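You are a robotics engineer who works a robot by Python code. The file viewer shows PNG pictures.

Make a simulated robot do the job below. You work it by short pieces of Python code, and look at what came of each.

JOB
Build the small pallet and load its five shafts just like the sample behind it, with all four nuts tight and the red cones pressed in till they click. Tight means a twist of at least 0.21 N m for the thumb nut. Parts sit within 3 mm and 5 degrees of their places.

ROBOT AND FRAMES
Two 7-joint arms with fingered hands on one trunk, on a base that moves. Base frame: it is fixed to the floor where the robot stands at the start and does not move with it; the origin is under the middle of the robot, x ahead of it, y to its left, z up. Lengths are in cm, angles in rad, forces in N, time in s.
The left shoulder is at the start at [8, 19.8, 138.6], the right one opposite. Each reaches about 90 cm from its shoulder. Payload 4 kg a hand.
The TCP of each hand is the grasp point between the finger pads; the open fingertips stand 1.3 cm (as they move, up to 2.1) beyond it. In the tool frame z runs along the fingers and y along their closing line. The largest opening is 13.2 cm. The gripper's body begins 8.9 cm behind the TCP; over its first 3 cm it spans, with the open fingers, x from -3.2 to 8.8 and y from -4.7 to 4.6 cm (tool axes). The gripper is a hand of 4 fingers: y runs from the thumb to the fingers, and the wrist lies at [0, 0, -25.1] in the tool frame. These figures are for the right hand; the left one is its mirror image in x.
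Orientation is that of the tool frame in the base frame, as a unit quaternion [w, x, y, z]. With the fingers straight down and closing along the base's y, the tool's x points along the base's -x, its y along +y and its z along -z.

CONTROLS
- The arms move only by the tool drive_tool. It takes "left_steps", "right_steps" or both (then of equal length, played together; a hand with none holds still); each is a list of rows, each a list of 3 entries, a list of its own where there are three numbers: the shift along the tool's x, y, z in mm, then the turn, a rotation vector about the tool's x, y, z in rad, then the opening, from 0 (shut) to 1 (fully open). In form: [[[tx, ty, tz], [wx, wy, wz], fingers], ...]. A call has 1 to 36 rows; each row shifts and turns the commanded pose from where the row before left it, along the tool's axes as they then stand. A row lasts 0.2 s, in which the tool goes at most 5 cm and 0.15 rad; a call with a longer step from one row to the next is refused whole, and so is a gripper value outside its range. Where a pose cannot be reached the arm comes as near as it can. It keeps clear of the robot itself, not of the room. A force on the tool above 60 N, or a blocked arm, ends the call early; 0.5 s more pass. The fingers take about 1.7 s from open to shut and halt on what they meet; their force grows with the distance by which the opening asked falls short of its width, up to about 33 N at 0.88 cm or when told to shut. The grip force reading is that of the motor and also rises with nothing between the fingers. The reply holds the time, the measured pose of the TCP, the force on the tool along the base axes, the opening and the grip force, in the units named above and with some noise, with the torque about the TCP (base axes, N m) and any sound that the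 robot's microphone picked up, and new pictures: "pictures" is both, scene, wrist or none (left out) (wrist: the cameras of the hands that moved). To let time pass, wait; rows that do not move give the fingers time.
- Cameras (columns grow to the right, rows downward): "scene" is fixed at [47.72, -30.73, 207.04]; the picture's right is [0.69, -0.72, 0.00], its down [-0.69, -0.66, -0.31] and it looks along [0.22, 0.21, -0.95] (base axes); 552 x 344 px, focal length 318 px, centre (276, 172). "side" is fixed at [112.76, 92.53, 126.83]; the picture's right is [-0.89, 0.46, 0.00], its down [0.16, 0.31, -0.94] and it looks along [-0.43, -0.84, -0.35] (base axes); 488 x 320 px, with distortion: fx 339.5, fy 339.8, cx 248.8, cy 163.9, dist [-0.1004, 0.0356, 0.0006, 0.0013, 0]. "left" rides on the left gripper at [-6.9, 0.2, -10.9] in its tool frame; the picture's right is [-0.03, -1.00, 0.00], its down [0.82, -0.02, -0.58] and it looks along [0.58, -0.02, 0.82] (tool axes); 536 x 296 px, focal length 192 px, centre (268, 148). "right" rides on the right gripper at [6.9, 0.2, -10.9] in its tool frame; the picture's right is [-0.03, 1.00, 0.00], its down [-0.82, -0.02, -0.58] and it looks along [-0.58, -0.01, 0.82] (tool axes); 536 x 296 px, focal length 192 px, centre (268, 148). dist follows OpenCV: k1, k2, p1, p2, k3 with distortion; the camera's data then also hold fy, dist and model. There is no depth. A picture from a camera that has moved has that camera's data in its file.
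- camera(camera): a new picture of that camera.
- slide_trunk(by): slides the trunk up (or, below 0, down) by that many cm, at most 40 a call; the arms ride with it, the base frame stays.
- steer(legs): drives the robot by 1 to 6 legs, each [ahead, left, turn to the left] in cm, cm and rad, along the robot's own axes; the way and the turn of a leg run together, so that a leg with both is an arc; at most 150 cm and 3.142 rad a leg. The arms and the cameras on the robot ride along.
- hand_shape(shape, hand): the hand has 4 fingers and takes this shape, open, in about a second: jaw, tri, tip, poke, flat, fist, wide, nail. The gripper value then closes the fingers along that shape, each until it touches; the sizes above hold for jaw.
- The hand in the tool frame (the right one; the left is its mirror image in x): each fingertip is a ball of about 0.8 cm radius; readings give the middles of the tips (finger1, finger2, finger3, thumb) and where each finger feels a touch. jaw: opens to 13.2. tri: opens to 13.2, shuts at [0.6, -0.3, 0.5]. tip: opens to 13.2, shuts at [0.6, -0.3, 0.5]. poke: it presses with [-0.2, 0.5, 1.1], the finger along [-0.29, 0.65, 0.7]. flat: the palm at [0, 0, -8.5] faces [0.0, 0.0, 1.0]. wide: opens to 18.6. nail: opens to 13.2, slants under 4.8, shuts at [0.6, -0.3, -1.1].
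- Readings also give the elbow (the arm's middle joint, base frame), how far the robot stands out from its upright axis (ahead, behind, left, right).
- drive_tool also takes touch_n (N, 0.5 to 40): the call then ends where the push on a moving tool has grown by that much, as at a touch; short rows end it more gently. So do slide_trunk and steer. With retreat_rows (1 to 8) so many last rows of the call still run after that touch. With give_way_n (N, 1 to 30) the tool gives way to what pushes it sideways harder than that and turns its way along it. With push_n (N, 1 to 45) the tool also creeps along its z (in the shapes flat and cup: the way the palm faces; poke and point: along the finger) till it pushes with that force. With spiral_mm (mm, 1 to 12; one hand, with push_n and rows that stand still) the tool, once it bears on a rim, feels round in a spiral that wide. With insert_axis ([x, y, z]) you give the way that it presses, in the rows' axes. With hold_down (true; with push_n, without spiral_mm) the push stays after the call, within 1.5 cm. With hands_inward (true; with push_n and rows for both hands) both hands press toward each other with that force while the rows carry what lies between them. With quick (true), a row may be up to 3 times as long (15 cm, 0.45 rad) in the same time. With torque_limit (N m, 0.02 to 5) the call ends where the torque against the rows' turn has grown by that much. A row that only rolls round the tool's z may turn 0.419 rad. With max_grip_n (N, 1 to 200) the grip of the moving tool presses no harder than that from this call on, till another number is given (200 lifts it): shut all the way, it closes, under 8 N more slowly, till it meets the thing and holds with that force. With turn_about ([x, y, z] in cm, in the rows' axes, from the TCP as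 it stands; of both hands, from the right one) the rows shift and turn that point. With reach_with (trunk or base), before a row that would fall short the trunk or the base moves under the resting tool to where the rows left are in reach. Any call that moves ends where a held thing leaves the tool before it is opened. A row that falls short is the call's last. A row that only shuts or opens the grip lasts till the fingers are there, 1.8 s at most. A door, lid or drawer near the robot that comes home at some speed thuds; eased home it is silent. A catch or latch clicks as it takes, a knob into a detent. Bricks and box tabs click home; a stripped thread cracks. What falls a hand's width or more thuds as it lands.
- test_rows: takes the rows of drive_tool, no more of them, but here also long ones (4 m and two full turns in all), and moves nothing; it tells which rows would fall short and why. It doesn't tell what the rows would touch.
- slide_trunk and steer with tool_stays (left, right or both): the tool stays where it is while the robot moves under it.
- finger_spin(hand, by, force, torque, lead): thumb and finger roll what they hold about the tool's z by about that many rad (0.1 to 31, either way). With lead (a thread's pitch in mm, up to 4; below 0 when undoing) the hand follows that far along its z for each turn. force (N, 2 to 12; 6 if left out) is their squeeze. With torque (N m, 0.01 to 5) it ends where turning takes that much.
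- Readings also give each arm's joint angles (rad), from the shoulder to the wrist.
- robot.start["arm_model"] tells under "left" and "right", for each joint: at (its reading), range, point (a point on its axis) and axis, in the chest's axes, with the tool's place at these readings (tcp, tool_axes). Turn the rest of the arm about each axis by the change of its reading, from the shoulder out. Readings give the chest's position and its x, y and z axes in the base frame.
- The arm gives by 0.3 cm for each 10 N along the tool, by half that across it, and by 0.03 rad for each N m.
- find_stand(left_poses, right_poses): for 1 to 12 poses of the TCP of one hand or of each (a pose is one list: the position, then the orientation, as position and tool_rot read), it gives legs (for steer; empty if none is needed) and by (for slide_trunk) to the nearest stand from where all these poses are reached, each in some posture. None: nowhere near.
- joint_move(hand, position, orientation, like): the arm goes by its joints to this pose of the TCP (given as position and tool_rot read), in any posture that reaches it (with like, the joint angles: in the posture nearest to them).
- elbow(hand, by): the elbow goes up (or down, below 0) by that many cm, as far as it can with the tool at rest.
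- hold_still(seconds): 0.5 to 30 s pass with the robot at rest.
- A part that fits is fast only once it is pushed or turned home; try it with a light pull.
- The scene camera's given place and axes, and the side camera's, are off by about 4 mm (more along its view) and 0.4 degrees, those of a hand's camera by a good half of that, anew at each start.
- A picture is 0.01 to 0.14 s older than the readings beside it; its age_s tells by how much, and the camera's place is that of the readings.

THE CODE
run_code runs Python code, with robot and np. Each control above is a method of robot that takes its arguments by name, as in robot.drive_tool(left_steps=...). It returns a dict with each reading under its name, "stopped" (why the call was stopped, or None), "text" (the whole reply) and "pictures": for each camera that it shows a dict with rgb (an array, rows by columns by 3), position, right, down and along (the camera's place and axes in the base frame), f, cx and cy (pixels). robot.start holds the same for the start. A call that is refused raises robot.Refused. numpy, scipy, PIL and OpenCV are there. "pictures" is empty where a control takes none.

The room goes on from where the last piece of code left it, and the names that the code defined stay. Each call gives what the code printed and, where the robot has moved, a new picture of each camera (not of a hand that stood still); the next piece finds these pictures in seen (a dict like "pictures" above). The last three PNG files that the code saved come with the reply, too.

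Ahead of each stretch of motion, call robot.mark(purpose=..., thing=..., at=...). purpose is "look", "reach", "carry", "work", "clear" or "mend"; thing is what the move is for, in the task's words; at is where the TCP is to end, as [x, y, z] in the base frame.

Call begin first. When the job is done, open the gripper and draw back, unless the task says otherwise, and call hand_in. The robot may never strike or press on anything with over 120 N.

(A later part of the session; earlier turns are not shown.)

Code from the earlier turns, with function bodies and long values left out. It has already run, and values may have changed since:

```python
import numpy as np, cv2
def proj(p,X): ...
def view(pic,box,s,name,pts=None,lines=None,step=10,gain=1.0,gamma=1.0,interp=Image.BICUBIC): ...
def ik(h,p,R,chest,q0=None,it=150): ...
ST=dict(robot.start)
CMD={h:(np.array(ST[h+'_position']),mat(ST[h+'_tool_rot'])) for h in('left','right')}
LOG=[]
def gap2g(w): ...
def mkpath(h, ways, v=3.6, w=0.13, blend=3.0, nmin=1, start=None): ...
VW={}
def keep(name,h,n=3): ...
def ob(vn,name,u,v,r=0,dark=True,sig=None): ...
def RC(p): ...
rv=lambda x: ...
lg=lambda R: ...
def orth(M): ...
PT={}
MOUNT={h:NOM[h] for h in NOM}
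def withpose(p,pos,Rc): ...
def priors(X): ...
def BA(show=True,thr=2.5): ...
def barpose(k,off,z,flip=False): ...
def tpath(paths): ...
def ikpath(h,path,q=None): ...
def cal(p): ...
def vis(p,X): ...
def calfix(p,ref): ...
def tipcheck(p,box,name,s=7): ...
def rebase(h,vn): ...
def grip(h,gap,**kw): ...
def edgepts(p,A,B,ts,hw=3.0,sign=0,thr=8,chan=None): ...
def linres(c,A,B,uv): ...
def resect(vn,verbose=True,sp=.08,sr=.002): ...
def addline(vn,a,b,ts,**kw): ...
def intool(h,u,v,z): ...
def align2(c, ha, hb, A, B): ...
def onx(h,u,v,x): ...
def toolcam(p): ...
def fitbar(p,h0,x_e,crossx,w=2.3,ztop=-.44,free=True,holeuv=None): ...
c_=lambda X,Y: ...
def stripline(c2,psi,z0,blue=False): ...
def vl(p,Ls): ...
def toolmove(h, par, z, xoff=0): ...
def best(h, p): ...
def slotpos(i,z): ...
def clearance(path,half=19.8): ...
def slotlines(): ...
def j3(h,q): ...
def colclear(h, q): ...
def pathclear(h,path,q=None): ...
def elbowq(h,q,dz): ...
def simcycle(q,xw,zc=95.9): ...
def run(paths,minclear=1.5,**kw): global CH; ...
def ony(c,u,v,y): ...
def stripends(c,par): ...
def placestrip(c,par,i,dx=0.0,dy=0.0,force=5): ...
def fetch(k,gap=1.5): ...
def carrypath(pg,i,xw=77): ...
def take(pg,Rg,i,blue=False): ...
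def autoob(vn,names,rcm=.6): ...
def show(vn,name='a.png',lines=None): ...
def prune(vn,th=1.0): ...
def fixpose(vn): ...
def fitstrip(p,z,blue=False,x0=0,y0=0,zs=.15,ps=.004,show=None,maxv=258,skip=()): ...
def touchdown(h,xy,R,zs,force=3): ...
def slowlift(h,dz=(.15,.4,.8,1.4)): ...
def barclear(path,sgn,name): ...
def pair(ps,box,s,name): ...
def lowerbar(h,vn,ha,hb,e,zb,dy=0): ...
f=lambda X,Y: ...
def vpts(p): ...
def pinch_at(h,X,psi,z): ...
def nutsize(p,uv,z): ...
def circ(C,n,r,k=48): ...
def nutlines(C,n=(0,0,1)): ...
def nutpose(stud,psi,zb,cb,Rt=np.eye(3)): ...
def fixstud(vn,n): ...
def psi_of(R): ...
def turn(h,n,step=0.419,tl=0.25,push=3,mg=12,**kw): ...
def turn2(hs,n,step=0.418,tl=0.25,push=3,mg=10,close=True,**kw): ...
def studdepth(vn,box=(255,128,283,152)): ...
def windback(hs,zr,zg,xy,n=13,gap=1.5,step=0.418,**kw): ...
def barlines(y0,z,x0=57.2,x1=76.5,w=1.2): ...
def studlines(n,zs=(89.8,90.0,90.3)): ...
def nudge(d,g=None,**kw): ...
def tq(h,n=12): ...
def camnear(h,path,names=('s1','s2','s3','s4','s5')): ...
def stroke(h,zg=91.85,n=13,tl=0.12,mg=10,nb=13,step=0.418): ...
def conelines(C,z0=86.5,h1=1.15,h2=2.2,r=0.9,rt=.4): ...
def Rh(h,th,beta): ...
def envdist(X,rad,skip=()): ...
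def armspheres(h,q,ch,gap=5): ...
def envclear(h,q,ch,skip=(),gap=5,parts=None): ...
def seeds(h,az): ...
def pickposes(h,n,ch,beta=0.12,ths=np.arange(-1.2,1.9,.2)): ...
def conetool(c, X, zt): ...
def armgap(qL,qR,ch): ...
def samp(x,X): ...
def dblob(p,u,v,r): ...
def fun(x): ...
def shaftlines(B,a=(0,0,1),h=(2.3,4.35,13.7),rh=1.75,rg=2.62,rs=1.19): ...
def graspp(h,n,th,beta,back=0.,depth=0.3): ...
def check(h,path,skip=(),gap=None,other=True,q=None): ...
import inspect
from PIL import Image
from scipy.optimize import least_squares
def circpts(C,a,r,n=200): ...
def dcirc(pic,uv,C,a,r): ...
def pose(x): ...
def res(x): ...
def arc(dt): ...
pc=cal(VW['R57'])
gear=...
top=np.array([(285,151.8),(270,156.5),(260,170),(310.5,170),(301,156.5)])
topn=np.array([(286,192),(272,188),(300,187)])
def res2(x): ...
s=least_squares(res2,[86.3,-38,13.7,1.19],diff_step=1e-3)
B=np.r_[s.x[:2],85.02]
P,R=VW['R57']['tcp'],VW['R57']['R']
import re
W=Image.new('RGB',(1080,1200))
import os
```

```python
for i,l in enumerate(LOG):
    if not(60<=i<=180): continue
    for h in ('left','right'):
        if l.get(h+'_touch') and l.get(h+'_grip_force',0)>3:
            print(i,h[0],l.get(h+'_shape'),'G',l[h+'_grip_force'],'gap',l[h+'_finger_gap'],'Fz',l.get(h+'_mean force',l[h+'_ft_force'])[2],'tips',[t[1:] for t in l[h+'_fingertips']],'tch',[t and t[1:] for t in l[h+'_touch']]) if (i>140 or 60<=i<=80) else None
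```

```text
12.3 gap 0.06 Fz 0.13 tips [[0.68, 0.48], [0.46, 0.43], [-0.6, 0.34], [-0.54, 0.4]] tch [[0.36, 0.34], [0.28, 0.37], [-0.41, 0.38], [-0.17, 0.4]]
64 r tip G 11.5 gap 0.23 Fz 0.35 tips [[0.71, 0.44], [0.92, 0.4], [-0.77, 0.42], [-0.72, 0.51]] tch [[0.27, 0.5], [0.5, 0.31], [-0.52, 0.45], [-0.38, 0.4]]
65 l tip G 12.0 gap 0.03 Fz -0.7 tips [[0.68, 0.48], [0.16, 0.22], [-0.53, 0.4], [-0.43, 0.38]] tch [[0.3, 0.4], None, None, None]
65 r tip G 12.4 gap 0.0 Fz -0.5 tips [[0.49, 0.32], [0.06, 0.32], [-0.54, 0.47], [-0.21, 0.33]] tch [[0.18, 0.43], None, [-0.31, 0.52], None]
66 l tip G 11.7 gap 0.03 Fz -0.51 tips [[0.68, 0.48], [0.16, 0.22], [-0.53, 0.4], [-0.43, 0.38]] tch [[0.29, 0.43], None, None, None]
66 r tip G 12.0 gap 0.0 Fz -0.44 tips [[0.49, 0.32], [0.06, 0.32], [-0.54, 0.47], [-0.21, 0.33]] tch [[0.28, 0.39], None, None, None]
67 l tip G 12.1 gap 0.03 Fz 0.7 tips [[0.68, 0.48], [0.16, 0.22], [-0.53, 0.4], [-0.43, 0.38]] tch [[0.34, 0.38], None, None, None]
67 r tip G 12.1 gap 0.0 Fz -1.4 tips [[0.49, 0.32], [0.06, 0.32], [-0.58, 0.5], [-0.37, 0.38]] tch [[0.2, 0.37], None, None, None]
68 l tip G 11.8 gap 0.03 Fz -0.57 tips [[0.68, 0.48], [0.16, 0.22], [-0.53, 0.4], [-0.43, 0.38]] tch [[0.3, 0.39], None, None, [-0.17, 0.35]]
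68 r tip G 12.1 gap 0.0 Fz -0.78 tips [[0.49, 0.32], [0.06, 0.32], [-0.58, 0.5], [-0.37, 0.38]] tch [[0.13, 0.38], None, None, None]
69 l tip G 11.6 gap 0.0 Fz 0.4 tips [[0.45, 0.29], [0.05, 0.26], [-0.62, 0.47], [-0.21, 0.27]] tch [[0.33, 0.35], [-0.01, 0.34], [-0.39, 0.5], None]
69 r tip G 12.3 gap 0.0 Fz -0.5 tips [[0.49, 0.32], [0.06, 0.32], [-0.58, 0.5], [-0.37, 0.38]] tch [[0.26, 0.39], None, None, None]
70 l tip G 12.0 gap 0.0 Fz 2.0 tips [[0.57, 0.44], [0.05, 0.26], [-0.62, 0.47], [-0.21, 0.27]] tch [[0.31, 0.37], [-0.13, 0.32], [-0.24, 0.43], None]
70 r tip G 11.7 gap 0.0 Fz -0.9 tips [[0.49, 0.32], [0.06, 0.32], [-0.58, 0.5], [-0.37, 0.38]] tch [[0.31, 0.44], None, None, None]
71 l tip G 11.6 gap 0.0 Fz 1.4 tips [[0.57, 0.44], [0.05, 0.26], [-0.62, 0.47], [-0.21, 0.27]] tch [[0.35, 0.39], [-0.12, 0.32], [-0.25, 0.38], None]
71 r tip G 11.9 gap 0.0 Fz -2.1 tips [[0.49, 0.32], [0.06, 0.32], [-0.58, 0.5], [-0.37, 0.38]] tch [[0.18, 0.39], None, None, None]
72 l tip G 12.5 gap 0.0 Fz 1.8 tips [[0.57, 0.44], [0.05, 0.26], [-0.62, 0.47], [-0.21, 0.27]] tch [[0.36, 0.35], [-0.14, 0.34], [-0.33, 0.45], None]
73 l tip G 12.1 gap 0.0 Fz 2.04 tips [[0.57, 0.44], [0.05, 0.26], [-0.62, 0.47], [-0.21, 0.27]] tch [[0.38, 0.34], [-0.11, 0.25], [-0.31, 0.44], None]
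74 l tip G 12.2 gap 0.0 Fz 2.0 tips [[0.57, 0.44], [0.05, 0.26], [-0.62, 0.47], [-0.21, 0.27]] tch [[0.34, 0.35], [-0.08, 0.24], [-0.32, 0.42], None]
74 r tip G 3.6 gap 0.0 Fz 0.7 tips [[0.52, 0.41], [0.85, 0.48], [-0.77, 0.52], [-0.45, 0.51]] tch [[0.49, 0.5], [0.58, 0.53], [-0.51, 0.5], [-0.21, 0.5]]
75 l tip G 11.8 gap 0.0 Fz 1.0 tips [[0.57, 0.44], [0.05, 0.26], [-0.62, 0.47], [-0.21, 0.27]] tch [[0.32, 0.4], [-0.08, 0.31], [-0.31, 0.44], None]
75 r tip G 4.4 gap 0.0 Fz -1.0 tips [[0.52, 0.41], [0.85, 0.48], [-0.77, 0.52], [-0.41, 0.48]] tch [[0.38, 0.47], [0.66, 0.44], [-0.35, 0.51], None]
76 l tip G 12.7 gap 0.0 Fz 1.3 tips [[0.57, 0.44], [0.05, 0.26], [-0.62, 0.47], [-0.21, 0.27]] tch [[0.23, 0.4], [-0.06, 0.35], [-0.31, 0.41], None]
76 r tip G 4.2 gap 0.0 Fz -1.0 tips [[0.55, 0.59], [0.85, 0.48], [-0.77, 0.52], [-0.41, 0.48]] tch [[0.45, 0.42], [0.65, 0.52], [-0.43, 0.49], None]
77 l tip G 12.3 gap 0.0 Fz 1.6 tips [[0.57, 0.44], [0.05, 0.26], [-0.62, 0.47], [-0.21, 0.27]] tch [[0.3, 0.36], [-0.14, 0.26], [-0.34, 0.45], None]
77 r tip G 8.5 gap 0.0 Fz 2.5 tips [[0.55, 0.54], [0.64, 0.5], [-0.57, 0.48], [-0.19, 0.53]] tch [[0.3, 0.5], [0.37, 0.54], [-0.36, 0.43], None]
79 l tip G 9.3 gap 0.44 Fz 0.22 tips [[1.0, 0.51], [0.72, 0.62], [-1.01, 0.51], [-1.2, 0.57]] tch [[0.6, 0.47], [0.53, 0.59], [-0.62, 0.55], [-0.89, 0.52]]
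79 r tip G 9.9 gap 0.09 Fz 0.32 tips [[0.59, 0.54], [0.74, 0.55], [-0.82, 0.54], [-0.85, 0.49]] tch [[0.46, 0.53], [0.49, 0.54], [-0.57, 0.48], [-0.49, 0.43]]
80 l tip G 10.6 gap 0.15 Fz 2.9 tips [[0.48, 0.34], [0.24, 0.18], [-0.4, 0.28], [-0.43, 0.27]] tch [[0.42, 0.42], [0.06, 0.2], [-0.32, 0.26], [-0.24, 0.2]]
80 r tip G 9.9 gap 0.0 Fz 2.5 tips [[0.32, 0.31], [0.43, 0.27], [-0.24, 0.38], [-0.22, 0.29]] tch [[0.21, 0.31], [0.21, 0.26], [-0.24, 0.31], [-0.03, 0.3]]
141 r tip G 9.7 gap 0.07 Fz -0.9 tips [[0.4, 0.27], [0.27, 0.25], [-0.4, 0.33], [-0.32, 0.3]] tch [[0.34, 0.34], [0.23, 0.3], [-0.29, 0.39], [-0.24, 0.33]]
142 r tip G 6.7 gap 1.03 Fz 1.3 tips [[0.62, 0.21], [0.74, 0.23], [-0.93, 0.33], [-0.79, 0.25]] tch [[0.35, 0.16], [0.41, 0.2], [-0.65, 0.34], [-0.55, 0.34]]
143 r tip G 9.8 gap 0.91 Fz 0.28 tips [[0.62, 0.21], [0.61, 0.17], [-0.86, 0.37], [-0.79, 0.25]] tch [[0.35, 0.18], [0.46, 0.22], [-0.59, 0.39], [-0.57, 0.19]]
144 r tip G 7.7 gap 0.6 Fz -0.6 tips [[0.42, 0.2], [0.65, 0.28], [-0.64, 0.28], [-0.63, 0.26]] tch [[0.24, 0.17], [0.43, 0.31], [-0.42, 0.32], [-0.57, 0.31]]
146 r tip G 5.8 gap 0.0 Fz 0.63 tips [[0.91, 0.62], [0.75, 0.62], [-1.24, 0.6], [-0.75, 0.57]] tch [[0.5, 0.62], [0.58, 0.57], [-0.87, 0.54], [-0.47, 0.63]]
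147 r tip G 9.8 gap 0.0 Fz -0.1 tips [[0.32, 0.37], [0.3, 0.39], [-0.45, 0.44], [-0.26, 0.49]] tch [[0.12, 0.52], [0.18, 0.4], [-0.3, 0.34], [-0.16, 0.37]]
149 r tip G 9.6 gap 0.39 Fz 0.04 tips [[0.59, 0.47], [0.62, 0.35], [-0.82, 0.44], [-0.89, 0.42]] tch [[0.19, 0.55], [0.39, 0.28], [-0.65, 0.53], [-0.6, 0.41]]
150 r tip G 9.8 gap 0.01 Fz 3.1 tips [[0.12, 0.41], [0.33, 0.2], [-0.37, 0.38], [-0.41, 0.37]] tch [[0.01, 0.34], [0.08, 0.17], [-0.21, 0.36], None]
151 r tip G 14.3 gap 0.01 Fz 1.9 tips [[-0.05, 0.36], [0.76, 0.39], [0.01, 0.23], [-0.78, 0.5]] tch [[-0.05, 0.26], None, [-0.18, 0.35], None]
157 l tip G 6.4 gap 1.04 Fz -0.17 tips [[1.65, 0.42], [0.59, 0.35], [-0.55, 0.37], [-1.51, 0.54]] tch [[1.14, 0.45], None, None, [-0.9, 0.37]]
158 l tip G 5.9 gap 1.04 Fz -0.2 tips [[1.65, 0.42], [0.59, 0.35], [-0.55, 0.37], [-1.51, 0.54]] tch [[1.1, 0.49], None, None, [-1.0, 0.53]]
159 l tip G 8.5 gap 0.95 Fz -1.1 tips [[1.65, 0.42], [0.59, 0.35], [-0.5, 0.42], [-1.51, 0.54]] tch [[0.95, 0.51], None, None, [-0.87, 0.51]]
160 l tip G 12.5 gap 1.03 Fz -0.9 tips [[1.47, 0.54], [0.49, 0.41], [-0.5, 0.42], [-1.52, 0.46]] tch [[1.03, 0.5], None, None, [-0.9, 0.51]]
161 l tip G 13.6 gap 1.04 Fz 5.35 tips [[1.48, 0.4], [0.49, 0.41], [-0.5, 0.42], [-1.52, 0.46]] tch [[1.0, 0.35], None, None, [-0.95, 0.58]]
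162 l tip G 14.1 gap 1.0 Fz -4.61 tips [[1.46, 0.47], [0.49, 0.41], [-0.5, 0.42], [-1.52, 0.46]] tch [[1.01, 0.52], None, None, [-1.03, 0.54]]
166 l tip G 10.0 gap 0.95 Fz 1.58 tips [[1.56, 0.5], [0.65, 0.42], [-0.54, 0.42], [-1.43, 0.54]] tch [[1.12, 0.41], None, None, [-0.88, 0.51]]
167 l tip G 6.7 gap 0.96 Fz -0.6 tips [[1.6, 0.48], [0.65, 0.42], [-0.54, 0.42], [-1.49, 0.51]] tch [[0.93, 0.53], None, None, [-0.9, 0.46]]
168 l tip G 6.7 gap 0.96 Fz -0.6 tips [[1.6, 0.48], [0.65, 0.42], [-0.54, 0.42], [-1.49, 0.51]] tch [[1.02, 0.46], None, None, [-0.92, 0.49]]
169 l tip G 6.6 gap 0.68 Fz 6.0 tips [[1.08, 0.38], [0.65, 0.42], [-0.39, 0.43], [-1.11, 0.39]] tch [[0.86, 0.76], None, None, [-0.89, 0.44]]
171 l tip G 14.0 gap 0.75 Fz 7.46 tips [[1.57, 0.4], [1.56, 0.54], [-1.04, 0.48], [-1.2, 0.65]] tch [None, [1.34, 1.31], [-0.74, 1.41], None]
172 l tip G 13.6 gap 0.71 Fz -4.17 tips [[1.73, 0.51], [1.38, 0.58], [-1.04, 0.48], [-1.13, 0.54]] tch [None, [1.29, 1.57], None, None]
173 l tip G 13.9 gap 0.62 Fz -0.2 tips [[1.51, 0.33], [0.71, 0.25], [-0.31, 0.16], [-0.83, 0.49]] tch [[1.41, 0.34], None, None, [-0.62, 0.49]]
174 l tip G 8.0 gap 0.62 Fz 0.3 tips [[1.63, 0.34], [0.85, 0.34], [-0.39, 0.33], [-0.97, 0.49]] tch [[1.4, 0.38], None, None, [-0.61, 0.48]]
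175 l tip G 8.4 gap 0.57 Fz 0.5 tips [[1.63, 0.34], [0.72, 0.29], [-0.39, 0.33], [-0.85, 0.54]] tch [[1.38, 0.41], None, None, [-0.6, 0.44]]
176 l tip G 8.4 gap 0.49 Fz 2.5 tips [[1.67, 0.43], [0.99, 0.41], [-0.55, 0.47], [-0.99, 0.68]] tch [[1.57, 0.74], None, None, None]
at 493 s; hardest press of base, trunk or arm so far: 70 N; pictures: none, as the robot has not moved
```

```python
PT['s5']=np.array([86.19,-38.18,85.02]); CH=np.array(ST['chest position']); print(CH)
q0=np.array(ST['right_joint angles'])
for dz in (0,-4,-8):
  for th in (-1.3,-1.45,-1.6):
    for be in (0.04,0,-0.04):
        R=Rh('right',th,be); P=np.r_[PT['s5'][:2],93.3]-R[:,2]*0.4
        q,e,pts=ik('right',P,R,CH+[0,0,dz],q0)
        print(dz,th,be,q.round(2),'e%.3f'%e,'col %.1f'%colclear('right',q),[envclear('right',q,CH+[0,0,dz],('s5',),4.0,parts=(pp,)) for pp in ('wrist','fore','hand','finger')])
```

```text
[ 41.59 -13.58 138.99]
0 -1.3 0.04 [-0.58 -0.13  0.64  0.67  0.87  2.33 -0.44] e0.000 col 9.7 [(np.float64(1.5), 'pallet', 'wrist'), (np.float64(1.2), 'pallet', 'fore'), (np.float64(2.1), 'barR', 'hand'), (np.float64(2.4), 'barR', 'finger')]
0 -1.3 0 [-0.58 -0.1   0.61  0.63  0.83  2.36 -0.43] e0.000 col 9.8 [(np.float64(1.1), 'pallet', 'wrist'), (np.float64(0.5), 'pallet', 'fore'), (np.float64(2.0), 'barR', 'hand'), (np.float64(2.5), 'barR', 'finger')]
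0 -1.3 -0.04 [-0.58 -0.06  0.57  0.59  0.79  2.38 -0.41] e0.000 col 10.0 [(np.float64(0.8), 'pallet', 'wrist'), (np.float64(-0.2), 'pallet', 'fore'), (np.float64(1.8), 'barR', 'hand'), (np.float64(2.5), 'barR', 'finger')]
0 -1.45 0.04 [-0.55  0.04  0.57  0.52  0.81  2.51 -0.5 ] e0.000 col 10.6 [(np.float64(3.6), 'table', 'wrist'), (np.float64(3.4), 'pallet', 'fore'), (np.float64(3.8), 'barR', 'hand'), (np.float64(3.1), 'barR', 'finger')]
0 -1.45 0 [-0.55  0.08  0.53  0.47  0.77  2.54 -0.49] e0.000 col 11.0 [(np.float64(2.6), 'table', 'wrist'), (np.float64(2.9), 'pallet', 'fore'), (np.float64(3.7), 'barR', 'hand'), (np.float64(3.1), 'barR', 'finger')]
0 -1.45 -0.04 [-0.55  0.13  0.48  0.43  0.73  2.56 -0.48] e0.000 col 11.5 [(np.float64(1.6), 'table', 'wrist'), (np.float64(2.4), 'pallet', 'fore'), (np.float64(3.6), 'barR', 'hand'), (np.float64(3.2), 'barR', 'finger')]
0 -1.6 0.04 [-0.5   0.26  0.45  0.36  0.75  2.69 -0.55] e0.000 col 12.9 [(np.float64(2.8), 'sample', 'wrist'), (np.float64(5.7), 'pallet', 'fore'), (np.float64(3.5), 'sample', 'hand'), (np.float64(3.1), 'sample', 'finger')]
0 -1.6 0 [-0.5   0.32  0.38  0.31  0.72  2.71 -0.53] e0.000 col 13.7 [(np.float64(2.6), 'table', 'wrist'), (np.float64(5.4), 'pallet', 'fore'), (np.float64(3.5), 'sample', 'hand'), (np.float64(3.1), 'sample', 'finger')]
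0 -1.6 -0.04 [-0.5   0.4   0.29  0.27  0.69  2.73 -0.51] e0.000 col 14.7 [(np.float64(1.6), 'table', 'wrist'), (np.float64(5.2), 'pallet', 'fore'), (np.float64(3.5), 'sample', 'hand'), (np.float64(3.1), 'sample', 'finger')]
-4 -1.3 0.04 [-0.58 -0.25  0.77  0.78  0.81  2.37 -0.59] e0.000 col 9.5 [(np.float64(1.5), 'pallet', 'wrist'), (np.float64(0.6), 'pallet', 'fore'), (np.float64(2.1), 'barR', 'hand'), (np.float64(2.4), 'barR', 'finger')]
-4 -1.3 0 [-0.58 -0.22  0.74  0.74  0.77  2.38 -0.58] e0.000 col 9.5 [(np.float64(1.1), 'pallet', 'wrist'), (np.float64(-0.1), 'pallet', 'fore'), (np.float64(2.0), 'barR', 'hand'), (np.float64(2.5), 'barR', 'finger')]
-4 -1.3 -0.04 [-0.58 -0.2   0.72  0.71  0.73  2.4  -0.57] e0.000 col 9.5 [(np.float64(0.8), 'pallet', 'wrist'), (np.float64(-0.8), 'pallet', 'fore'), (np.float64(1.8), 'barR', 'hand'), (np.float64(2.5), 'barR', 'finger')]
-4 -1.45 0.04 [-0.55 -0.09  0.73  0.62  0.71  2.57 -0.69] e0.000 col 9.7 [(np.float64(3.6), 'table', 'wrist'), (np.float64(2.1), 'pallet', 'fore'), (np.float64(3.8), 'barR', 'hand'), (np.float64(3.1), 'barR', 'finger')]
-4 -1.45 0 [-0.55 -0.06  0.71  0.58  0.67  2.59 -0.68] e0.000 col 9.8 [(np.float64(2.6), 'table', 'wrist'), (np.float64(1.5), 'pallet', 'fore'), (np.float64(3.7), 'barR', 'hand'), (np.float64(3.1), 'barR', 'finger')]
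-4 -1.45 -0.04 [-0.55 -0.03  0.68  0.54  0.62  2.62 -0.68] e0.000 col 10.0 [(np.float64(1.6), 'table', 'wrist'), (np.float64(0.9), 'pallet', 'fore'), (np.float64(3.6), 'barR', 'hand'), (np.float64(3.2), 'barR', 'finger')]
-4 -1.6 0.04 [-0.5   0.08  0.7   0.42  0.58  2.81 -0.8 ] e0.000 col 11.0 [(np.float64(2.8), 'sample', 'wrist'), (np.float64(4.4), 'pallet', 'fore'), (np.float64(3.5), 'sample', 'hand'), (np.float64(3.1), 'sample', 'finger')]
-4 -1.6 0 [-0.5   0.12  0.66  0.37  0.53  2.84 -0.8 ] e0.000 col 11.3 [(np.float64(2.6), 'table', 'wrist'), (np.float64(4.0), 'pallet', 'fore'), (np.float64(3.5), 'sample', 'hand'), (np.float64(3.1), 'sample', 'finger')]
-4 -1.6 -0.04 [-0.5   0.16  0.64  0.3   0.5   2.86 -0.78] e0.000 col 11.8 [(np.float64(1.6), 'table', 'wrist'), (np.float64(3.8), 'pallet', 'fore'), (np.float64(3.5), 'sample', 'hand'), (np.float64(3.1), 'sample', 'finger')]
-8 -1.3 0.04 [-0.58 -0.33  0.88  0.87  0.76  2.39 -0.73] e0.000 col 9.5 [(np.float64(1.5), 'pallet', 'wrist'), (np.float64(0.0), 'pallet', 'fore'), (np.float64(2.1), 'barR', 'hand'), (np.float64(2.4), 'barR', 'finger')]
-8 -1.3 0 [-0.58 -0.32  0.86  0.84  0.72  2.4  -0.71] e0.000 col 9.5 [(np.float64(1.1), 'pallet', 'wrist'), (np.float64(-0.7), 'pallet', 'fore'), (np.float64(2.0), 'barR', 'hand'), (np.float64(2.5), 'barR', 'finger')]
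-8 -1.3 -0.04 [-0.58 -0.3   0.84  0.81  0.68  2.41 -0.7 ] e0.000 col 9.5 [(np.float64(0.8), 'pallet', 'wrist'), (np.float64(-1.4), 'pallet', 'fore'), (np.float64(1.8), 'barR', 'hand'), (np.float64(2.5), 'barR', 'finger')]
-8 -1.45 0.04 [-0.55 -0.19  0.87  0.7   0.62  2.61 -0.85] e0.000 col 9.2 [(np.float64(3.6), 'table', 'wrist'), (np.float64(0.9), 'pallet', 'fore'), (np.float64(3.8), 'barR', 'hand'), (np.float64(3.1), 'barR', 'finger')]
-8 -1.45 0 [-0.55 -0.17  0.84  0.67  0.58  2.63 -0.84] e0.000 col 9.3 [(np.float64(2.6), 'table', 'wrist'), (np.float64(0.2), 'pallet', 'fore'), (np.float64(3.7), 'barR', 'hand'), (np.float64(3.1), 'barR', 'finger')]
-8 -1.45 -0.04 [-0.55 -0.15  0.82  0.64  0.54  2.65 -0.84] e0.000 col 9.4 [(np.float64(1.6), 'table', 'wrist'), (np.float64(-0.4), 'pallet', 'fore'), (np.float64(3.6), 'barR', 'hand'), (np.float64(3.2), 'barR', 'finger')]
-8 -1.6 0.04 [-0.5  -0.05  0.98  0.32  0.5   2.86 -0.92] e0.000 col 9.8 [(np.float64(2.8), 'sample', 'wrist'), (np.float64(3.6), 'pallet', 'fore'), (np.float64(3.5), 'sample', 'hand'), (np.float64(3.1), 'sample', 'finger')]
-8 -1.6 0 [-0.5  -0.01  1.01  0.18  0.49  2.86 -0.85] e0.000 col 10.1 [(np.float64(2.6), 'table', 'wrist'), (np.float64(3.7), 'pallet', 'fore'), (np.float64(3.5), 'sample', 'hand'), (np.float64(3.1), 'sample', 'finger')]
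-8 -1.6 -0.04 [-0.5   0.05  1.02  0.03  0.5   2.86 -0.78] e0.001 col 10.6 [(np.float64(1.6), 'table', 'wrist'), (np.float64(3.7), 'pallet', 'fore'), (np.float64(3.5), 'sample', 'hand'), (np.float64(3.1), 'sample', 'finger')]
at 493 s; hardest press of base, trunk or arm so far: 70 N; pictures: none, as the robot has not moved
```

```python
ZG=93.3
Pg,Rg=graspp('right','s5',-1.47,-0.03,depth=0.1)
Pg=Pg+np.array([0.1,0.1,0.18])   # standing offset between command and reading
P,R=CMD['right']
Rm=Rh('right',-1.42,0.03)
Pm=np.r_[PT['s5'][:2],95.2]+Rm[:,2]*3.6+np.array([0.1,0.1,0.1])
path=mkpath('right',[(Pm,Rm,gap2g(4.6)),(Pg,Rg,gap2g(4.0))],v=1.2,w=0.05,blend=2)
o=check('right',path,skip=('s5',))
for (Pp,Rp,g) in path: print((Rp.T@(np.r_[PT['s5'][:2],Pp[2]]-Pp)).round(2),round(g*13.2,1))
```

```text
0 [ 88.  -41.5  97.3] [-0.46 -0.26  0.77  0.84  0.95  2.18 -0.52] e0.000 col 8.3 env 3.2 sample finger arms 13.9
1 [ 87.6 -41.6  96.5] [-0.46 -0.2   0.73  0.77  0.9   2.24 -0.51] e0.000 col 8.5 env 3.4 sample finger arms 14.2
2 [ 87.1 -41.6  95.7] [-0.46 -0.14  0.69  0.7   0.86  2.31 -0.5 ] e0.000 col 8.9 env 3.3 sample finger arms 14.7
3 [ 86.8 -41.2  95. ] [-0.47 -0.08  0.64  0.64  0.83  2.37 -0.49] e0.000 col 9.4 env 3.2 sample finger arms 14.6
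4 [ 86.6 -40.2  94.6] [-0.49 -0.03  0.61  0.58  0.79  2.43 -0.5 ] e0.000 col 9.9 env 3.3 sample finger arms 14.0
5 [ 86.5 -39.1  94.1] [-0.51  0.04  0.56  0.52  0.76  2.5  -0.5 ] e0.000 col 10.5 env 3.2 pallet fore arms 13.5
6 [ 86.3 -38.1  93.7] [-0.53  0.11  0.51  0.45  0.73  2.56 -0.5 ] e0.000 col 11.3 env 2.4 table wrist arms 13.1
7 [ 86.2 -37.7  93.5] [-0.54  0.15  0.48  0.42  0.72  2.58 -0.5 ] e0.000 col 11.6 env 2.0 table wrist arms 12.9
every row is in reach
[-0.34  0.91 -3.69] 0.7
[-0.25  0.61 -3.6 ] 2.2
[-0.16  0.29 -3.54] 3.7
[-0.07  0.14 -3.05] 4.5
[-0.02  0.16 -2.04] 4.4
[ 0.01  0.16 -0.99] 4.2
[-0.    0.13  0.05] 4.1
[-0.01  0.11  0.49] 4.0
at 493 s; hardest press of base, trunk or arm so far: 70 N; pictures: scene, side
```

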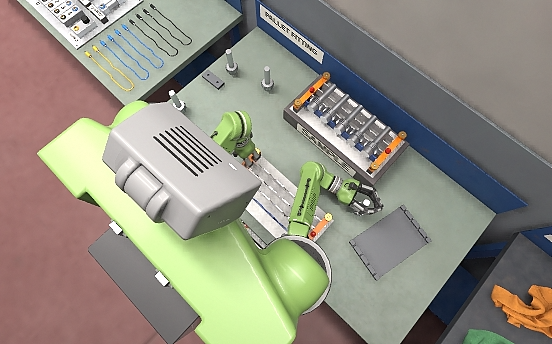

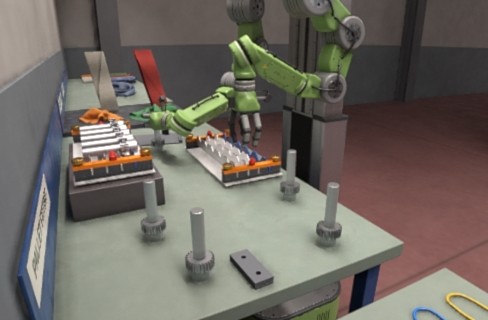

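```python
robot.mark(purpose='mend',thing='shaft',at=[float(x) for x in Pg])
path=mkpath('right',[(Pm,Rm,gap2g(4.6)),(Pg,Rg,gap2g(4.0))],v=0.95,w=0.04,blend=2)
r=run({'right':path},pics=None)
p=keep('R58','right',4); pc=cal(p)
view(pc,(208,20,328,240),6,'a.png',lines=shaftlines(PT['s5'],h=(2.3,4.35,13.78),rs=1.2))
print(p['R'].T@(np.r_[PT['s5'][:2],p['tcp'][2]]-p['tcp']),p['tips'])
print(robot.camera(camera='right').keys())
```

```text
right t 495.5 p [ 86.29 -37.88  93.32] dcmd [ 0.04 -0.2  -0.15] drot(mrad) [-3. -2.  2.] F [-0.2, -0.7, -0.2] T [-0.01, 0.0, 0.03] gap 3.92 grip 0.0
{"right joints allow a turn about the tool's z of": [3.665, -2.618], 'hardest press of base, trunk or arm so far': '70 N', 'stops so far': 1}
R58 cam in tool [  7.     0.27 -11.04] [[-0.0262, 0.9996, 0.0005], [-0.8162, -0.0211, -0.5775], [-0.5773, -0.0155, 0.8164]]
[-0.01  0.13  0.29] [[ 1.83  2.81  0.46]
 [-1.76  2.84  0.65]
 [-1.83 -2.76  0.41]
 [ 1.81 -2.74  0.57]]
dict_keys(['stopped', 'text', 'taken', 'pictures'])
at 496 s; hardest press of base, trunk or arm so far: 70 N; pictures: scene, right, side, a.png
```

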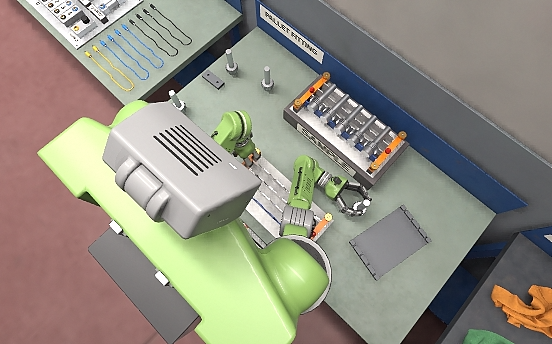

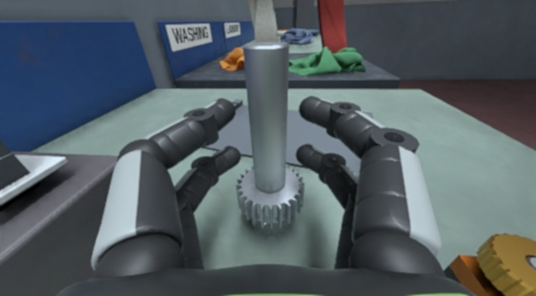

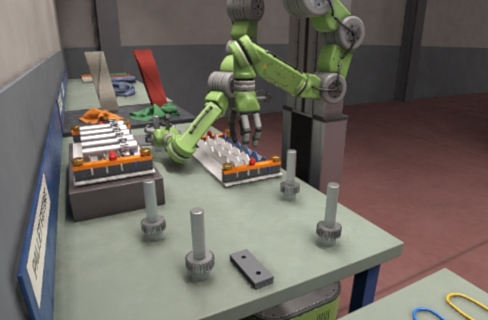

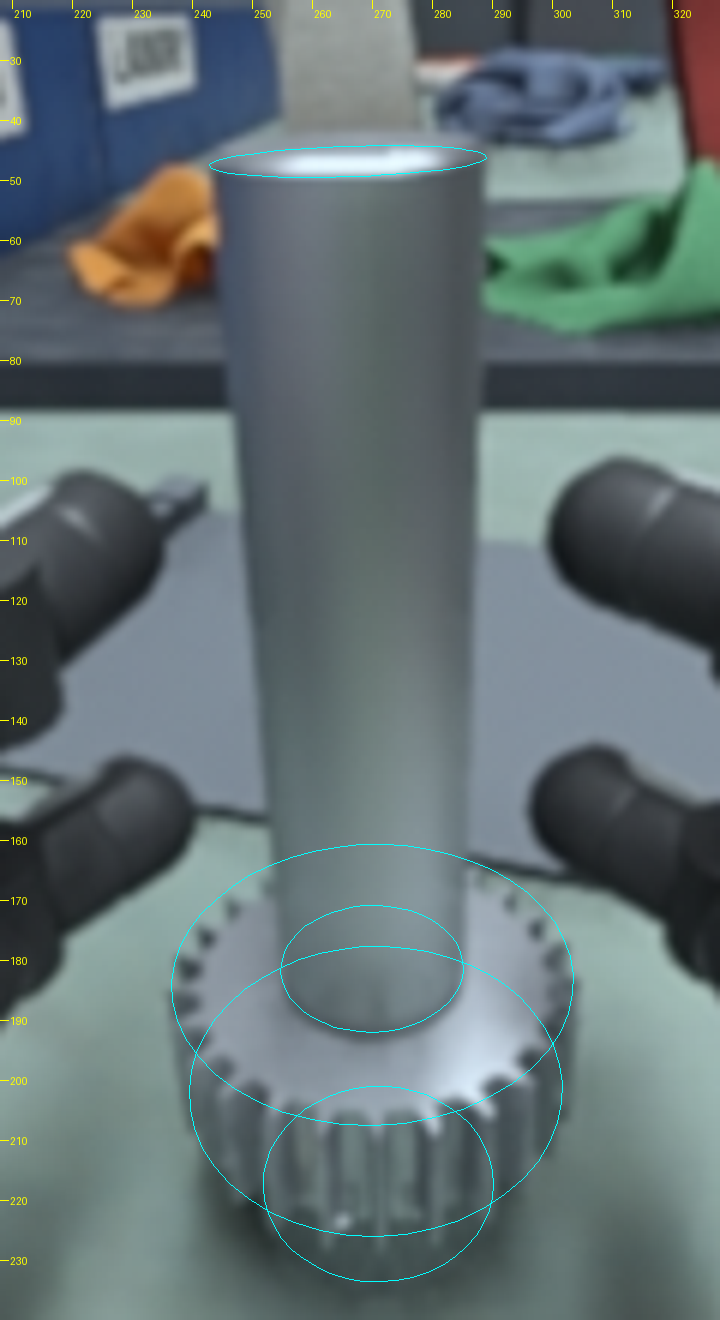

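```python
from scipy.ndimage import map_coordinates, gaussian_filter
def edgefind(pic,uv,nrm,rng=3.5,sig=0.6):
    I=pic['rgb'].astype(float); I=np.stack([gaussian_filter(I[...,c],sig) for c in range(3)],-1)
    s=np.arange(-rng-1,rng+1.01,.1); out=[];mag=[]
    for q,n in zip(uv,nrm):
        t=np.array([-n[1],n[0]]); prof=0
        for w in (-1,0,1):
            X=q+w*t+np.outer(s,n)
            prof=prof+np.stack([map_coordinates(I[...,c],[X[:,1]-PIXO,X[:,0]-PIXO],order=3,prefilter=True,mode='nearest') for c in range(3)],1) if False else prof+np.stack([map_coordinates(I[...,c],[X[:,1]-PIXO,X[:,0]-PIXO],order=1,mode='nearest') for c in range(3)],1)
        g=np.linalg.norm(prof[10:]-prof[:-10],axis=1)/3; ss=(s[10:]+s[:-10])/2
        i=g.argmax(); m=(np.abs(ss-ss[i])<1.0); w=np.maximum(g[m]-0.6*g[i],0)
        out.append(q+n*(w@ss[m]/w.sum())); mag.append(g[i])
    return np.array(out),np.array(mag)
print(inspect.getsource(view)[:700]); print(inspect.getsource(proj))
print([k for k in VW if k[0]=='R'][-10:])
```

```text
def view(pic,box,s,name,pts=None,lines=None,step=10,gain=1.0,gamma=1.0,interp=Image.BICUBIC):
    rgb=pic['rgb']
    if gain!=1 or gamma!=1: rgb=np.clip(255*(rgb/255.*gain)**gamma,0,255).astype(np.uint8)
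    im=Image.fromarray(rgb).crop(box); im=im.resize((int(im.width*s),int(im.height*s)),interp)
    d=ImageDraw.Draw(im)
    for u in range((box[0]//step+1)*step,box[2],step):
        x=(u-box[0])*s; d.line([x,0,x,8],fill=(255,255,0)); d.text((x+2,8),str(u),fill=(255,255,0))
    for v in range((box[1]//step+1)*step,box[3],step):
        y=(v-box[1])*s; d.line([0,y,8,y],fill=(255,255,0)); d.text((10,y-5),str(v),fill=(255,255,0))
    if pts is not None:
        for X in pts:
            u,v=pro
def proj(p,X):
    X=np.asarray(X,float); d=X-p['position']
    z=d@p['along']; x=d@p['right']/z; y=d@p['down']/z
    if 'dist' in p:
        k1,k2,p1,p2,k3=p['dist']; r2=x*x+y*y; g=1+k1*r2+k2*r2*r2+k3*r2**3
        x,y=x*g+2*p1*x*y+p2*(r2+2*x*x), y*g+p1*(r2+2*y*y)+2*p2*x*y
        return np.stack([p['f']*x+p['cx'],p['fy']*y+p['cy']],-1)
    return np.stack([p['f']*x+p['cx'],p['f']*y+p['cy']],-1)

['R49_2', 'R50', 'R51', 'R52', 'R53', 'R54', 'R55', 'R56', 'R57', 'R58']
at 496 s; hardest press of base, trunk or arm so far: 70 N; pictures: none, as the robot has not moved
```

```python
PIXO=0.5
def rays(pic,uv):
    uv=np.asarray(uv,float); d=np.outer((uv[:,0]-pic['cx'])/pic['f'],pic['right'])+np.outer((uv[:,1]-pic['cy'])/pic['f'],pic['down'])+pic['along']
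    return d/np.linalg.norm(d,axis=1)[:,None]
def silpts(pic,B,a,r,hs):
    c=pic['position']-B; c=c-(c@a)*a; D=np.linalg.norm(c); e1=c/D; e2=np.cross(a,e1); out=[]
    for sg in (-1,1):
        n=e1*r/D+sg*e2*np.sqrt(1-(r/D)**2)
        uv=proj(pic,B+np.outer(hs,a)+r*n); t=proj(pic,B+np.outer(np.array(hs)+.1,a)+r*n)-uv; t/=np.linalg.norm(t,axis=1)[:,None]
        out.append((uv,np.c_[-t[:,1],t[:,0]]))
    return np.r_[out[0][0],out[1][0]],np.r_[out[0][1],out[1][1]]
def arcpts(pic,C,a,r,angs):
    c=pic['position']-C; c=c-(c@a)*a; e1=c/np.linalg.norm(c); e2=np.cross(a,e1); angs=np.array(angs)
    f=lambda t: proj(pic,C+r*(np.outer(np.cos(t),e1)+np.outer(np.sin(t),e2)))
    uv=f(angs); t=f(angs+.01)-uv; t/=np.linalg.norm(t,axis=1)[:,None]
    return uv,np.c_[-t[:,1],t[:,0]]
def rsil(pic,uv,B,a,r):
    d=rays(pic,uv); n=np.cross(d,a); n/=np.linalg.norm(n,axis=1)[:,None]; w=B-pic['position']
    dist=np.abs(n@w); 
    dp=d-np.outer(d@a,a); t=(dp@w)/np.sum(dp*dp,1)
    return (dist-r)*pic['f']/(t*(d@pic['along']))
SH=dict(hg=4.35,L=13.8,rs=1.2)
def feats(pic,B,a,hs,root=True,top=True,rng=3):
    F={}
    uv,n=silpts(pic,B,a,SH['rs'],hs); e,m=edgefind(pic,uv,n,rng); F['sil']=e[m>6]
    if root:
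        uv,n=arcpts(pic,B+SH['hg']*a,a,SH['rs'],np.linspace(-.9,.9,7)); e,m=edgefind(pic,uv,n,rng); F['root']=e[m>4]
    if top:
        uv,n=arcpts(pic,B+SH['L']*a,a,SH['rs']-.1,np.pi+np.linspace(-.8,.8,7)); e,m=edgefind(pic,uv,n,rng); F['top']=e[m>4]
    return F
def fres(pic,F,B,a,hg,L,rs):
    o=[rsil(pic,F['sil'],B,a,rs)]
    if len(F.get('root',[])): o.append(dcirc2(pic,F['root'],B+hg*a,a,rs))
    if len(F.get('top',[])): o.append(dcirc2(pic,F['top'],B+L*a,a,rs-.1))
    return np.concatenate(o)
def dcirc2(pic,uv,C,a,r):
    P=proj(pic,circpts(C,a,r,240)); c=P.mean(0); out=[]
    for q in uv:
        i=np.linalg.norm(P-q,axis=1).argmin(); t=P[(i+1)%239]-P[(i-1)%239]; n=np.array([-t[1],t[0]])/np.linalg.norm(t)
        if n@(P[i]-c)<0: n=-n
        out.append(n@(q-P[i]))
    return np.array(out)
Z=np.array([0,0,1.]); Bo=np.array([86.29,-36.99,85.02]); Bn=PT['s5']
FE={}
for n,B,hs,rt in [('R51',Bo,np.linspace(6.5,13,14),True),('R52',Bo,np.linspace(6.5,13,14),True),('R57',Bn,np.linspace(6.5,12,14),False),('R58',Bn,np.linspace(6.5,13,14),True)]:
    pc=cal(VW[n]); F=feats(pc,B,Z,hs,root=rt); FE[n]=(pc,F)
def rall(x):
    o=[]
    for i,(n,(pc,F)) in enumerate(FE.items()):
        B=np.r_[x[3:5] if i<2 else x[5:7],85.02]+x[7+3*i:10+3*i]
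        o.append(fres(pc,F,B,Z,*x[:3])/0.4); o.append(x[7+3*i:10+3*i]/0.06)
    return np.concatenate(o)
s=least_squares(rall,np.r_[4.35,13.8,1.2,Bo[:2],Bn[:2],np.zeros(12)],loss='soft_l1',diff_step=None,x_scale=0.1)
print(s.x[:7].round(3),s.x[7:].reshape(4,3).round(2)); cov=np.linalg.inv(s.jac.T@s.jac); print(np.sqrt(np.diag(cov))[:7].round(3))
x=s.x
for i,(n,(pc,F)) in enumerate(FE.items()):
    B=np.r_[x[3:5] if i<2 else x[5:7],85.02]+x[7+3*i:10+3*i]; P,R=VW[n]['tcp'],VW[n]['R']; Bt=R.T@(B-P); at=R.T@Z
    print(n,fres(pc,F,B,Z,*x[:3]).round(1)); print('  hub face in tool',Bt.round(2),'axis at pairs',[(Bt+at*(xx-Bt[0])/at[0]).round(2) for xx in(-1.8,1.8)])
```

```text
[  4.2   13.86   1.21  86.31 -37.16  86.19 -38.18] [[-0.02  0.04  0.13]
 [ 0.02 -0.04  0.  ]
 [ 0.01  0.06 -0.01]
 [-0.01 -0.06 -0.11]]
[0.2  0.07 0.02 0.07 0.18 0.05 0.14]
R51 [-0.2 -0.3  3.2 -0.2 -0.1 -0.3 -0.  -0.4  0.1  2.6 -0.2 -0.1 -0.3  0.2  0.2 -0.1 -0.2 -0.2 -0.2 -0.3 -0.3  0.9 -0.1  0.3  0.1 -0.   0.3  0.2  0.2
  0.  -0.4 -0.3 -0.4 -0.6 -0.4  0.1 -0.5]
  hub face in tool [-8.29 -0.07  5.7 ] axis at pairs [array([-1.8 , -0.09,  5.07]), array([ 1.8 , -0.1 ,  4.71])]
R52 [ 2.1 -0.3 -0.3 -0.2 -0.4  0.7 -0.3 -0.2 -0.1  0.1  0.1  0.  -0.2 -0.2  0.3 -0.1  0.1  1.9 -0.2  0.2 -0.  -0.  -0.2 -0.3 -0.3 -0.1 -0.2 -0.4  0.1
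  0.  -0.   0.1  0.  -0.  -0.1 -0.1  0.1  0.  -0.1  0.1  0.1 -0.1]
  hub face in tool [-8.41 -0.11  1.3 ] axis at pairs [array([-1.8 , -0.13,  0.65]), array([ 1.8 , -0.14,  0.3 ])]
R57 [-0.2 -0.2 -0.3 -0.1  0.3  0.   0.2  0.1 -0.1  0.2  0.  -0.1  0.2  0.   0.  -0.1 -0.  -0.3 -1.1 -0.5 -0.8  0.1 -0.   0.2  0.2  0.2  0.5  2.9  0.4
  0.1 -0.2 -0.8  0.   0.   0.2]
  hub face in tool [-12.76   0.92  -2.64] axis at pairs [array([-1.8 ,  0.89, -3.77]), array([ 1.8 ,  0.89, -4.14])]
R58 [ 0.1  0.4  0.1  0.2 -0.   0.1 -0.   0.1  0.2 -0.1 -0.1  0.4  0.7  0.2  0.   0.   0.3  0.1 -0.  -0.1 -0.1  0.2  0.  -0.1  0.7  0.2  2.8  0.1 -0.2
 -0.3 -0.1 -0.2 -0.2 -0.1 -1.1  0.  -0.8 -0.8 -0.5 -0.4 -1.1]
  hub face in tool [-8.42  0.15  0.07] axis at pairs [array([-1.8 ,  0.14,  0.29]), array([1.8 , 0.13, 0.41])]
at 496 s; hardest press of base, trunk or arm so far: 70 N; pictures: none, as the robot has not moved
```

```python
P,R=CMD['right']; P2=P+R@np.array([0,0.08,-0.22])
def fing(h,r=None):
    r=r or ST; t=np.array(r[h+'_fingertips']); c=r.get(h+'_touch')
    print(' tips',t[:,1:].tolist(),'touch',c and [x and x[1:] for x in c],'F',r.get(h+'_mean force',r[h+'_ft_force']),'T',r[h+'_torque'],'grip',r[h+'_grip_force'],'gap',r[h+'_finger_gap'])
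r=run({'right':[(P2,R,gap2g(3.3)),(P2,R,gap2g(2.9)),(P2,R,0.0)]},check=False,pics=None,max_grip_n=10)
fing('right',r)
SH.update(hg=4.3,L=13.83,rs=1.205)
def inhand(name,h,Bt0=None,at0=None,n=3,show=True,root=True,top=True,rng=3.5,fresh=True):
    p=keep(name,h,n) if fresh else VW[name]; pc=cal(p); P,R=p['tcp'],p['R']; sx=1 if h=='right' else -1
    Bt,at=(np.array(Bt0,float),np.array(at0,float)) if Bt0 is not None else INH[h]
    mk=lambda x:(P+R@x[:3],R@(np.array([sx,x[3],x[4]])/np.linalg.norm([1,x[3],x[4]])))
    x=np.r_[Bt,at[1:]/abs(at[0])]
    for it in range(3):
        B,a=mk(x); F=feats(pc,B,a,np.linspace(6.0,13,20),root,top,rng if it==0 else 2)
        s=least_squares(lambda x:fres(pc,F,*mk(x),SH['hg'],SH['L'],SH['rs'])/.3,x,loss='cauchy',x_scale=.1); x=s.x
    B,a=mk(x); Bt=R.T@(B-P); at=R.T@a; INH[h]=(Bt,at)
    print(name,'hub',Bt.round(2),'axis',at.round(3),'near',(Bt+at*(-sx*1.8-Bt[0])/at[0])[1:].round(2),'far',(Bt+at*(sx*1.8-Bt[0])/at[0])[1:].round(2),'rms',np.median(np.abs(s.fun*.3)).round(2),'world',B.round(2),a.round(3))
    if show: view(pc,(178,10,358,260),4,'a.png',lines=shaftlines(B,a,h=(2.3,SH['hg'],SH['L']),rs=SH['rs']))
    return B,a
INH={}
inhand('R52','right',(-8.4,-.1,1.3),(1,0,-.1),fresh=False,show=False)
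inhand('R53','right',(-8.6,.1,1.3),(1,0.02,-.14),fresh=False,show=False)
inhand('R58','right',(-8.4,.15,.07),(1,0,.03),fresh=False,show=False)
inhand('R59','right',(-8.4,.07,.3),(1,0,.03));
```

```text
right t 497.3 p [ 86.07 -37.77  93.23] dcmd [-0.08 -0.3  -0.23] drot(mrad) [-1. -2.  0.] F [-1.0, -2.2, 0.8] T [0.01, 0.0, 0.01] gap 2.37 grip 9.5
{'left_mean force': [-0.03, 0.07, 0.15], 'right_mean force': [-0.04, -0.45, 0.52], 'right_touch': [[1.81, 1.18, 0.3], [-1.89, 1.06, 0.32], [-1.82, -1.07, 0.38], [1.79, -1.19, 0.26]], "right joints allow a turn about the tool's z of": [3.665, -2.618], 'hardest press of base, trunk or arm so far': '70 N', 'stops so far': 1}
 tips [[1.65, 0.4], [1.72, 0.4], [-1.66, 0.41], [-1.79, 0.4]] touch [[1.18, 0.3], [1.06, 0.32], [-1.07, 0.38], [-1.19, 0.26]] F [-0.04, -0.45, 0.52] T [0.01, 0.0, 0.01] grip 9.5 gap 2.37
R52 hub [-8.4  -0.08  1.04] axis [ 1.   -0.01 -0.07] near [-0.12  0.6 ] far [-0.14  0.36] rms 0.12 world [ 86.23 -36.97  85.05] [ 0.01 -0.03  1.  ]
R53 hub [-8.64  0.11  1.04] axis [ 0.99  0.01 -0.1 ] near [0.19 0.31] far [ 0.23 -0.07] rms 0.17 world [ 86.28 -36.97  85.04] [-0.01 -0.    1.  ]
R58 hub [-8.36  0.15 -0.19] axis [ 1.   -0.    0.06] near [0.14 0.2 ] far [0.13 0.41] rms 0.14 world [ 86.16 -37.98  84.95] [ 0.   -0.03  1.  ]
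R59 cam in tool [  7.11   0.1  -10.89] [[-0.0232, 0.9998, 0.0016], [-0.8157, -0.0181, -0.5781], [-0.578, -0.0147, 0.8159]]
R59 hub [-8.35  0.11 -0.12] axis [ 1.   -0.01  0.06] near [0.07 0.28] far [0.05 0.51] rms 0.13 world [ 85.99 -37.91  84.88] [ 0.01 -0.03  1.  ]
at 497 s; hardest press of base, trunk or arm so far: 70 N; pictures: scene, right, side, a.png
```

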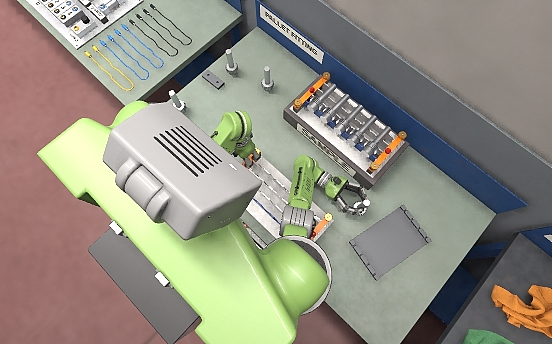

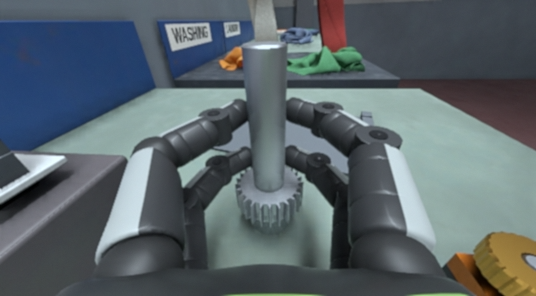

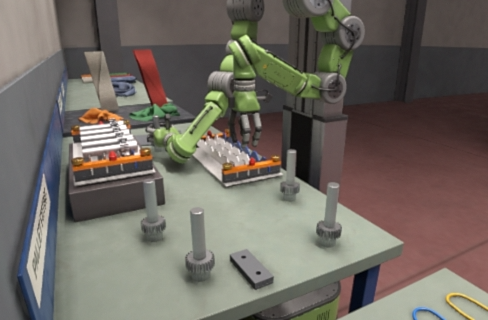

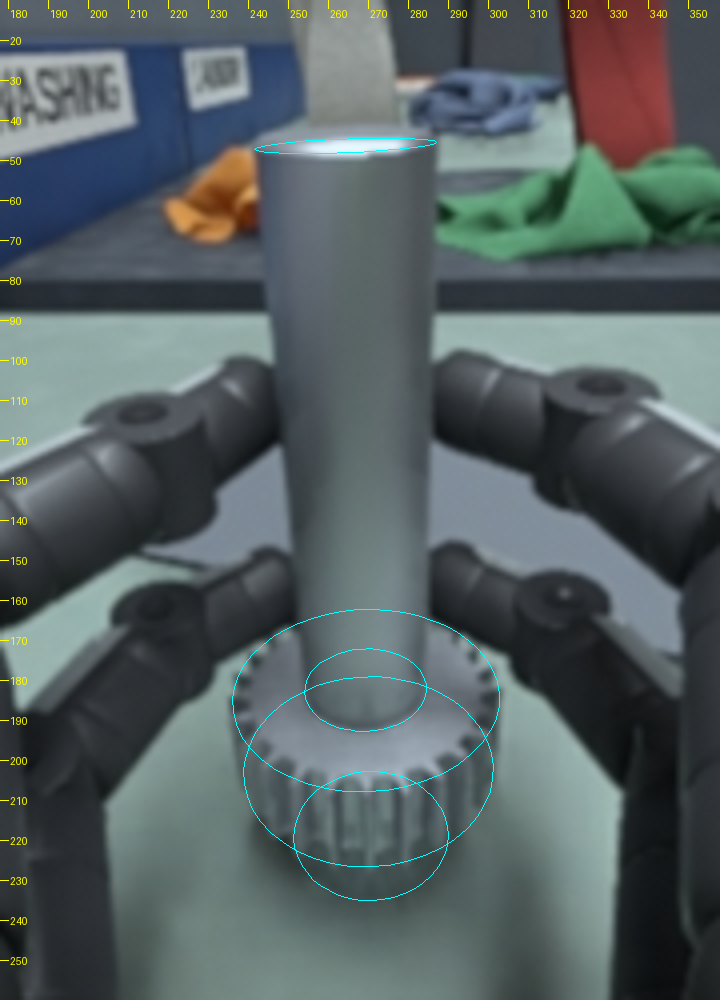

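```python
P,R=CMD['right']
r=run({'right':[(P,R,0.0)]*4},check=False,pics=None,max_grip_n=22)
fing('right',r); inhand('R60','right');
```

```text
right t 498.2 p [ 86.08 -37.78  93.24] dcmd [-0.07 -0.31 -0.22] drot(mrad) [-3.  0.  4.] F [-0.3, -3.5, 0.5] T [-0.03, 0.01, 0.02] gap 2.34 grip 21.9
{'left_mean force': [0.05, -0.28, 0.4], 'right_mean force': [0.35, -2.22, 0.7], 'right_touch': [[1.83, 1.13, 0.13], [-1.83, 1.12, 0.26], [-1.81, -1.09, 0.31], [1.8, -1.1, 0.27]], "right joints allow a turn about the tool's z of": [3.665, -2.618], 'hardest press of base, trunk or arm so far': '70 N', 'stops so far': 1}
 tips [[1.6, 0.38], [1.54, 0.4], [-1.62, 0.44], [-1.54, 0.33]] touch [[1.13, 0.13], [1.12, 0.26], [-1.09, 0.31], [-1.1, 0.27]] F [0.35, -2.22, 0.7] T [-0.03, 0.01, 0.02] grip 21.9 gap 2.34
R60 cam in tool [  7.12   0.08 -10.89] [[-0.0246, 0.9998, -0.0021], [-0.8155, -0.0212, -0.5784], [-0.5783, -0.0126, 0.8158]]
R60 hub [-8.37  0.11 -0.15] axis [ 1.   -0.    0.06] near [0.08 0.25] far [0.06 0.47] rms 0.16 world [ 85.98 -37.92  84.87] [ 0.01 -0.03  1.  ]
at 498 s; hardest press of base, trunk or arm so far: 70 N; pictures: scene, side, a.png
```

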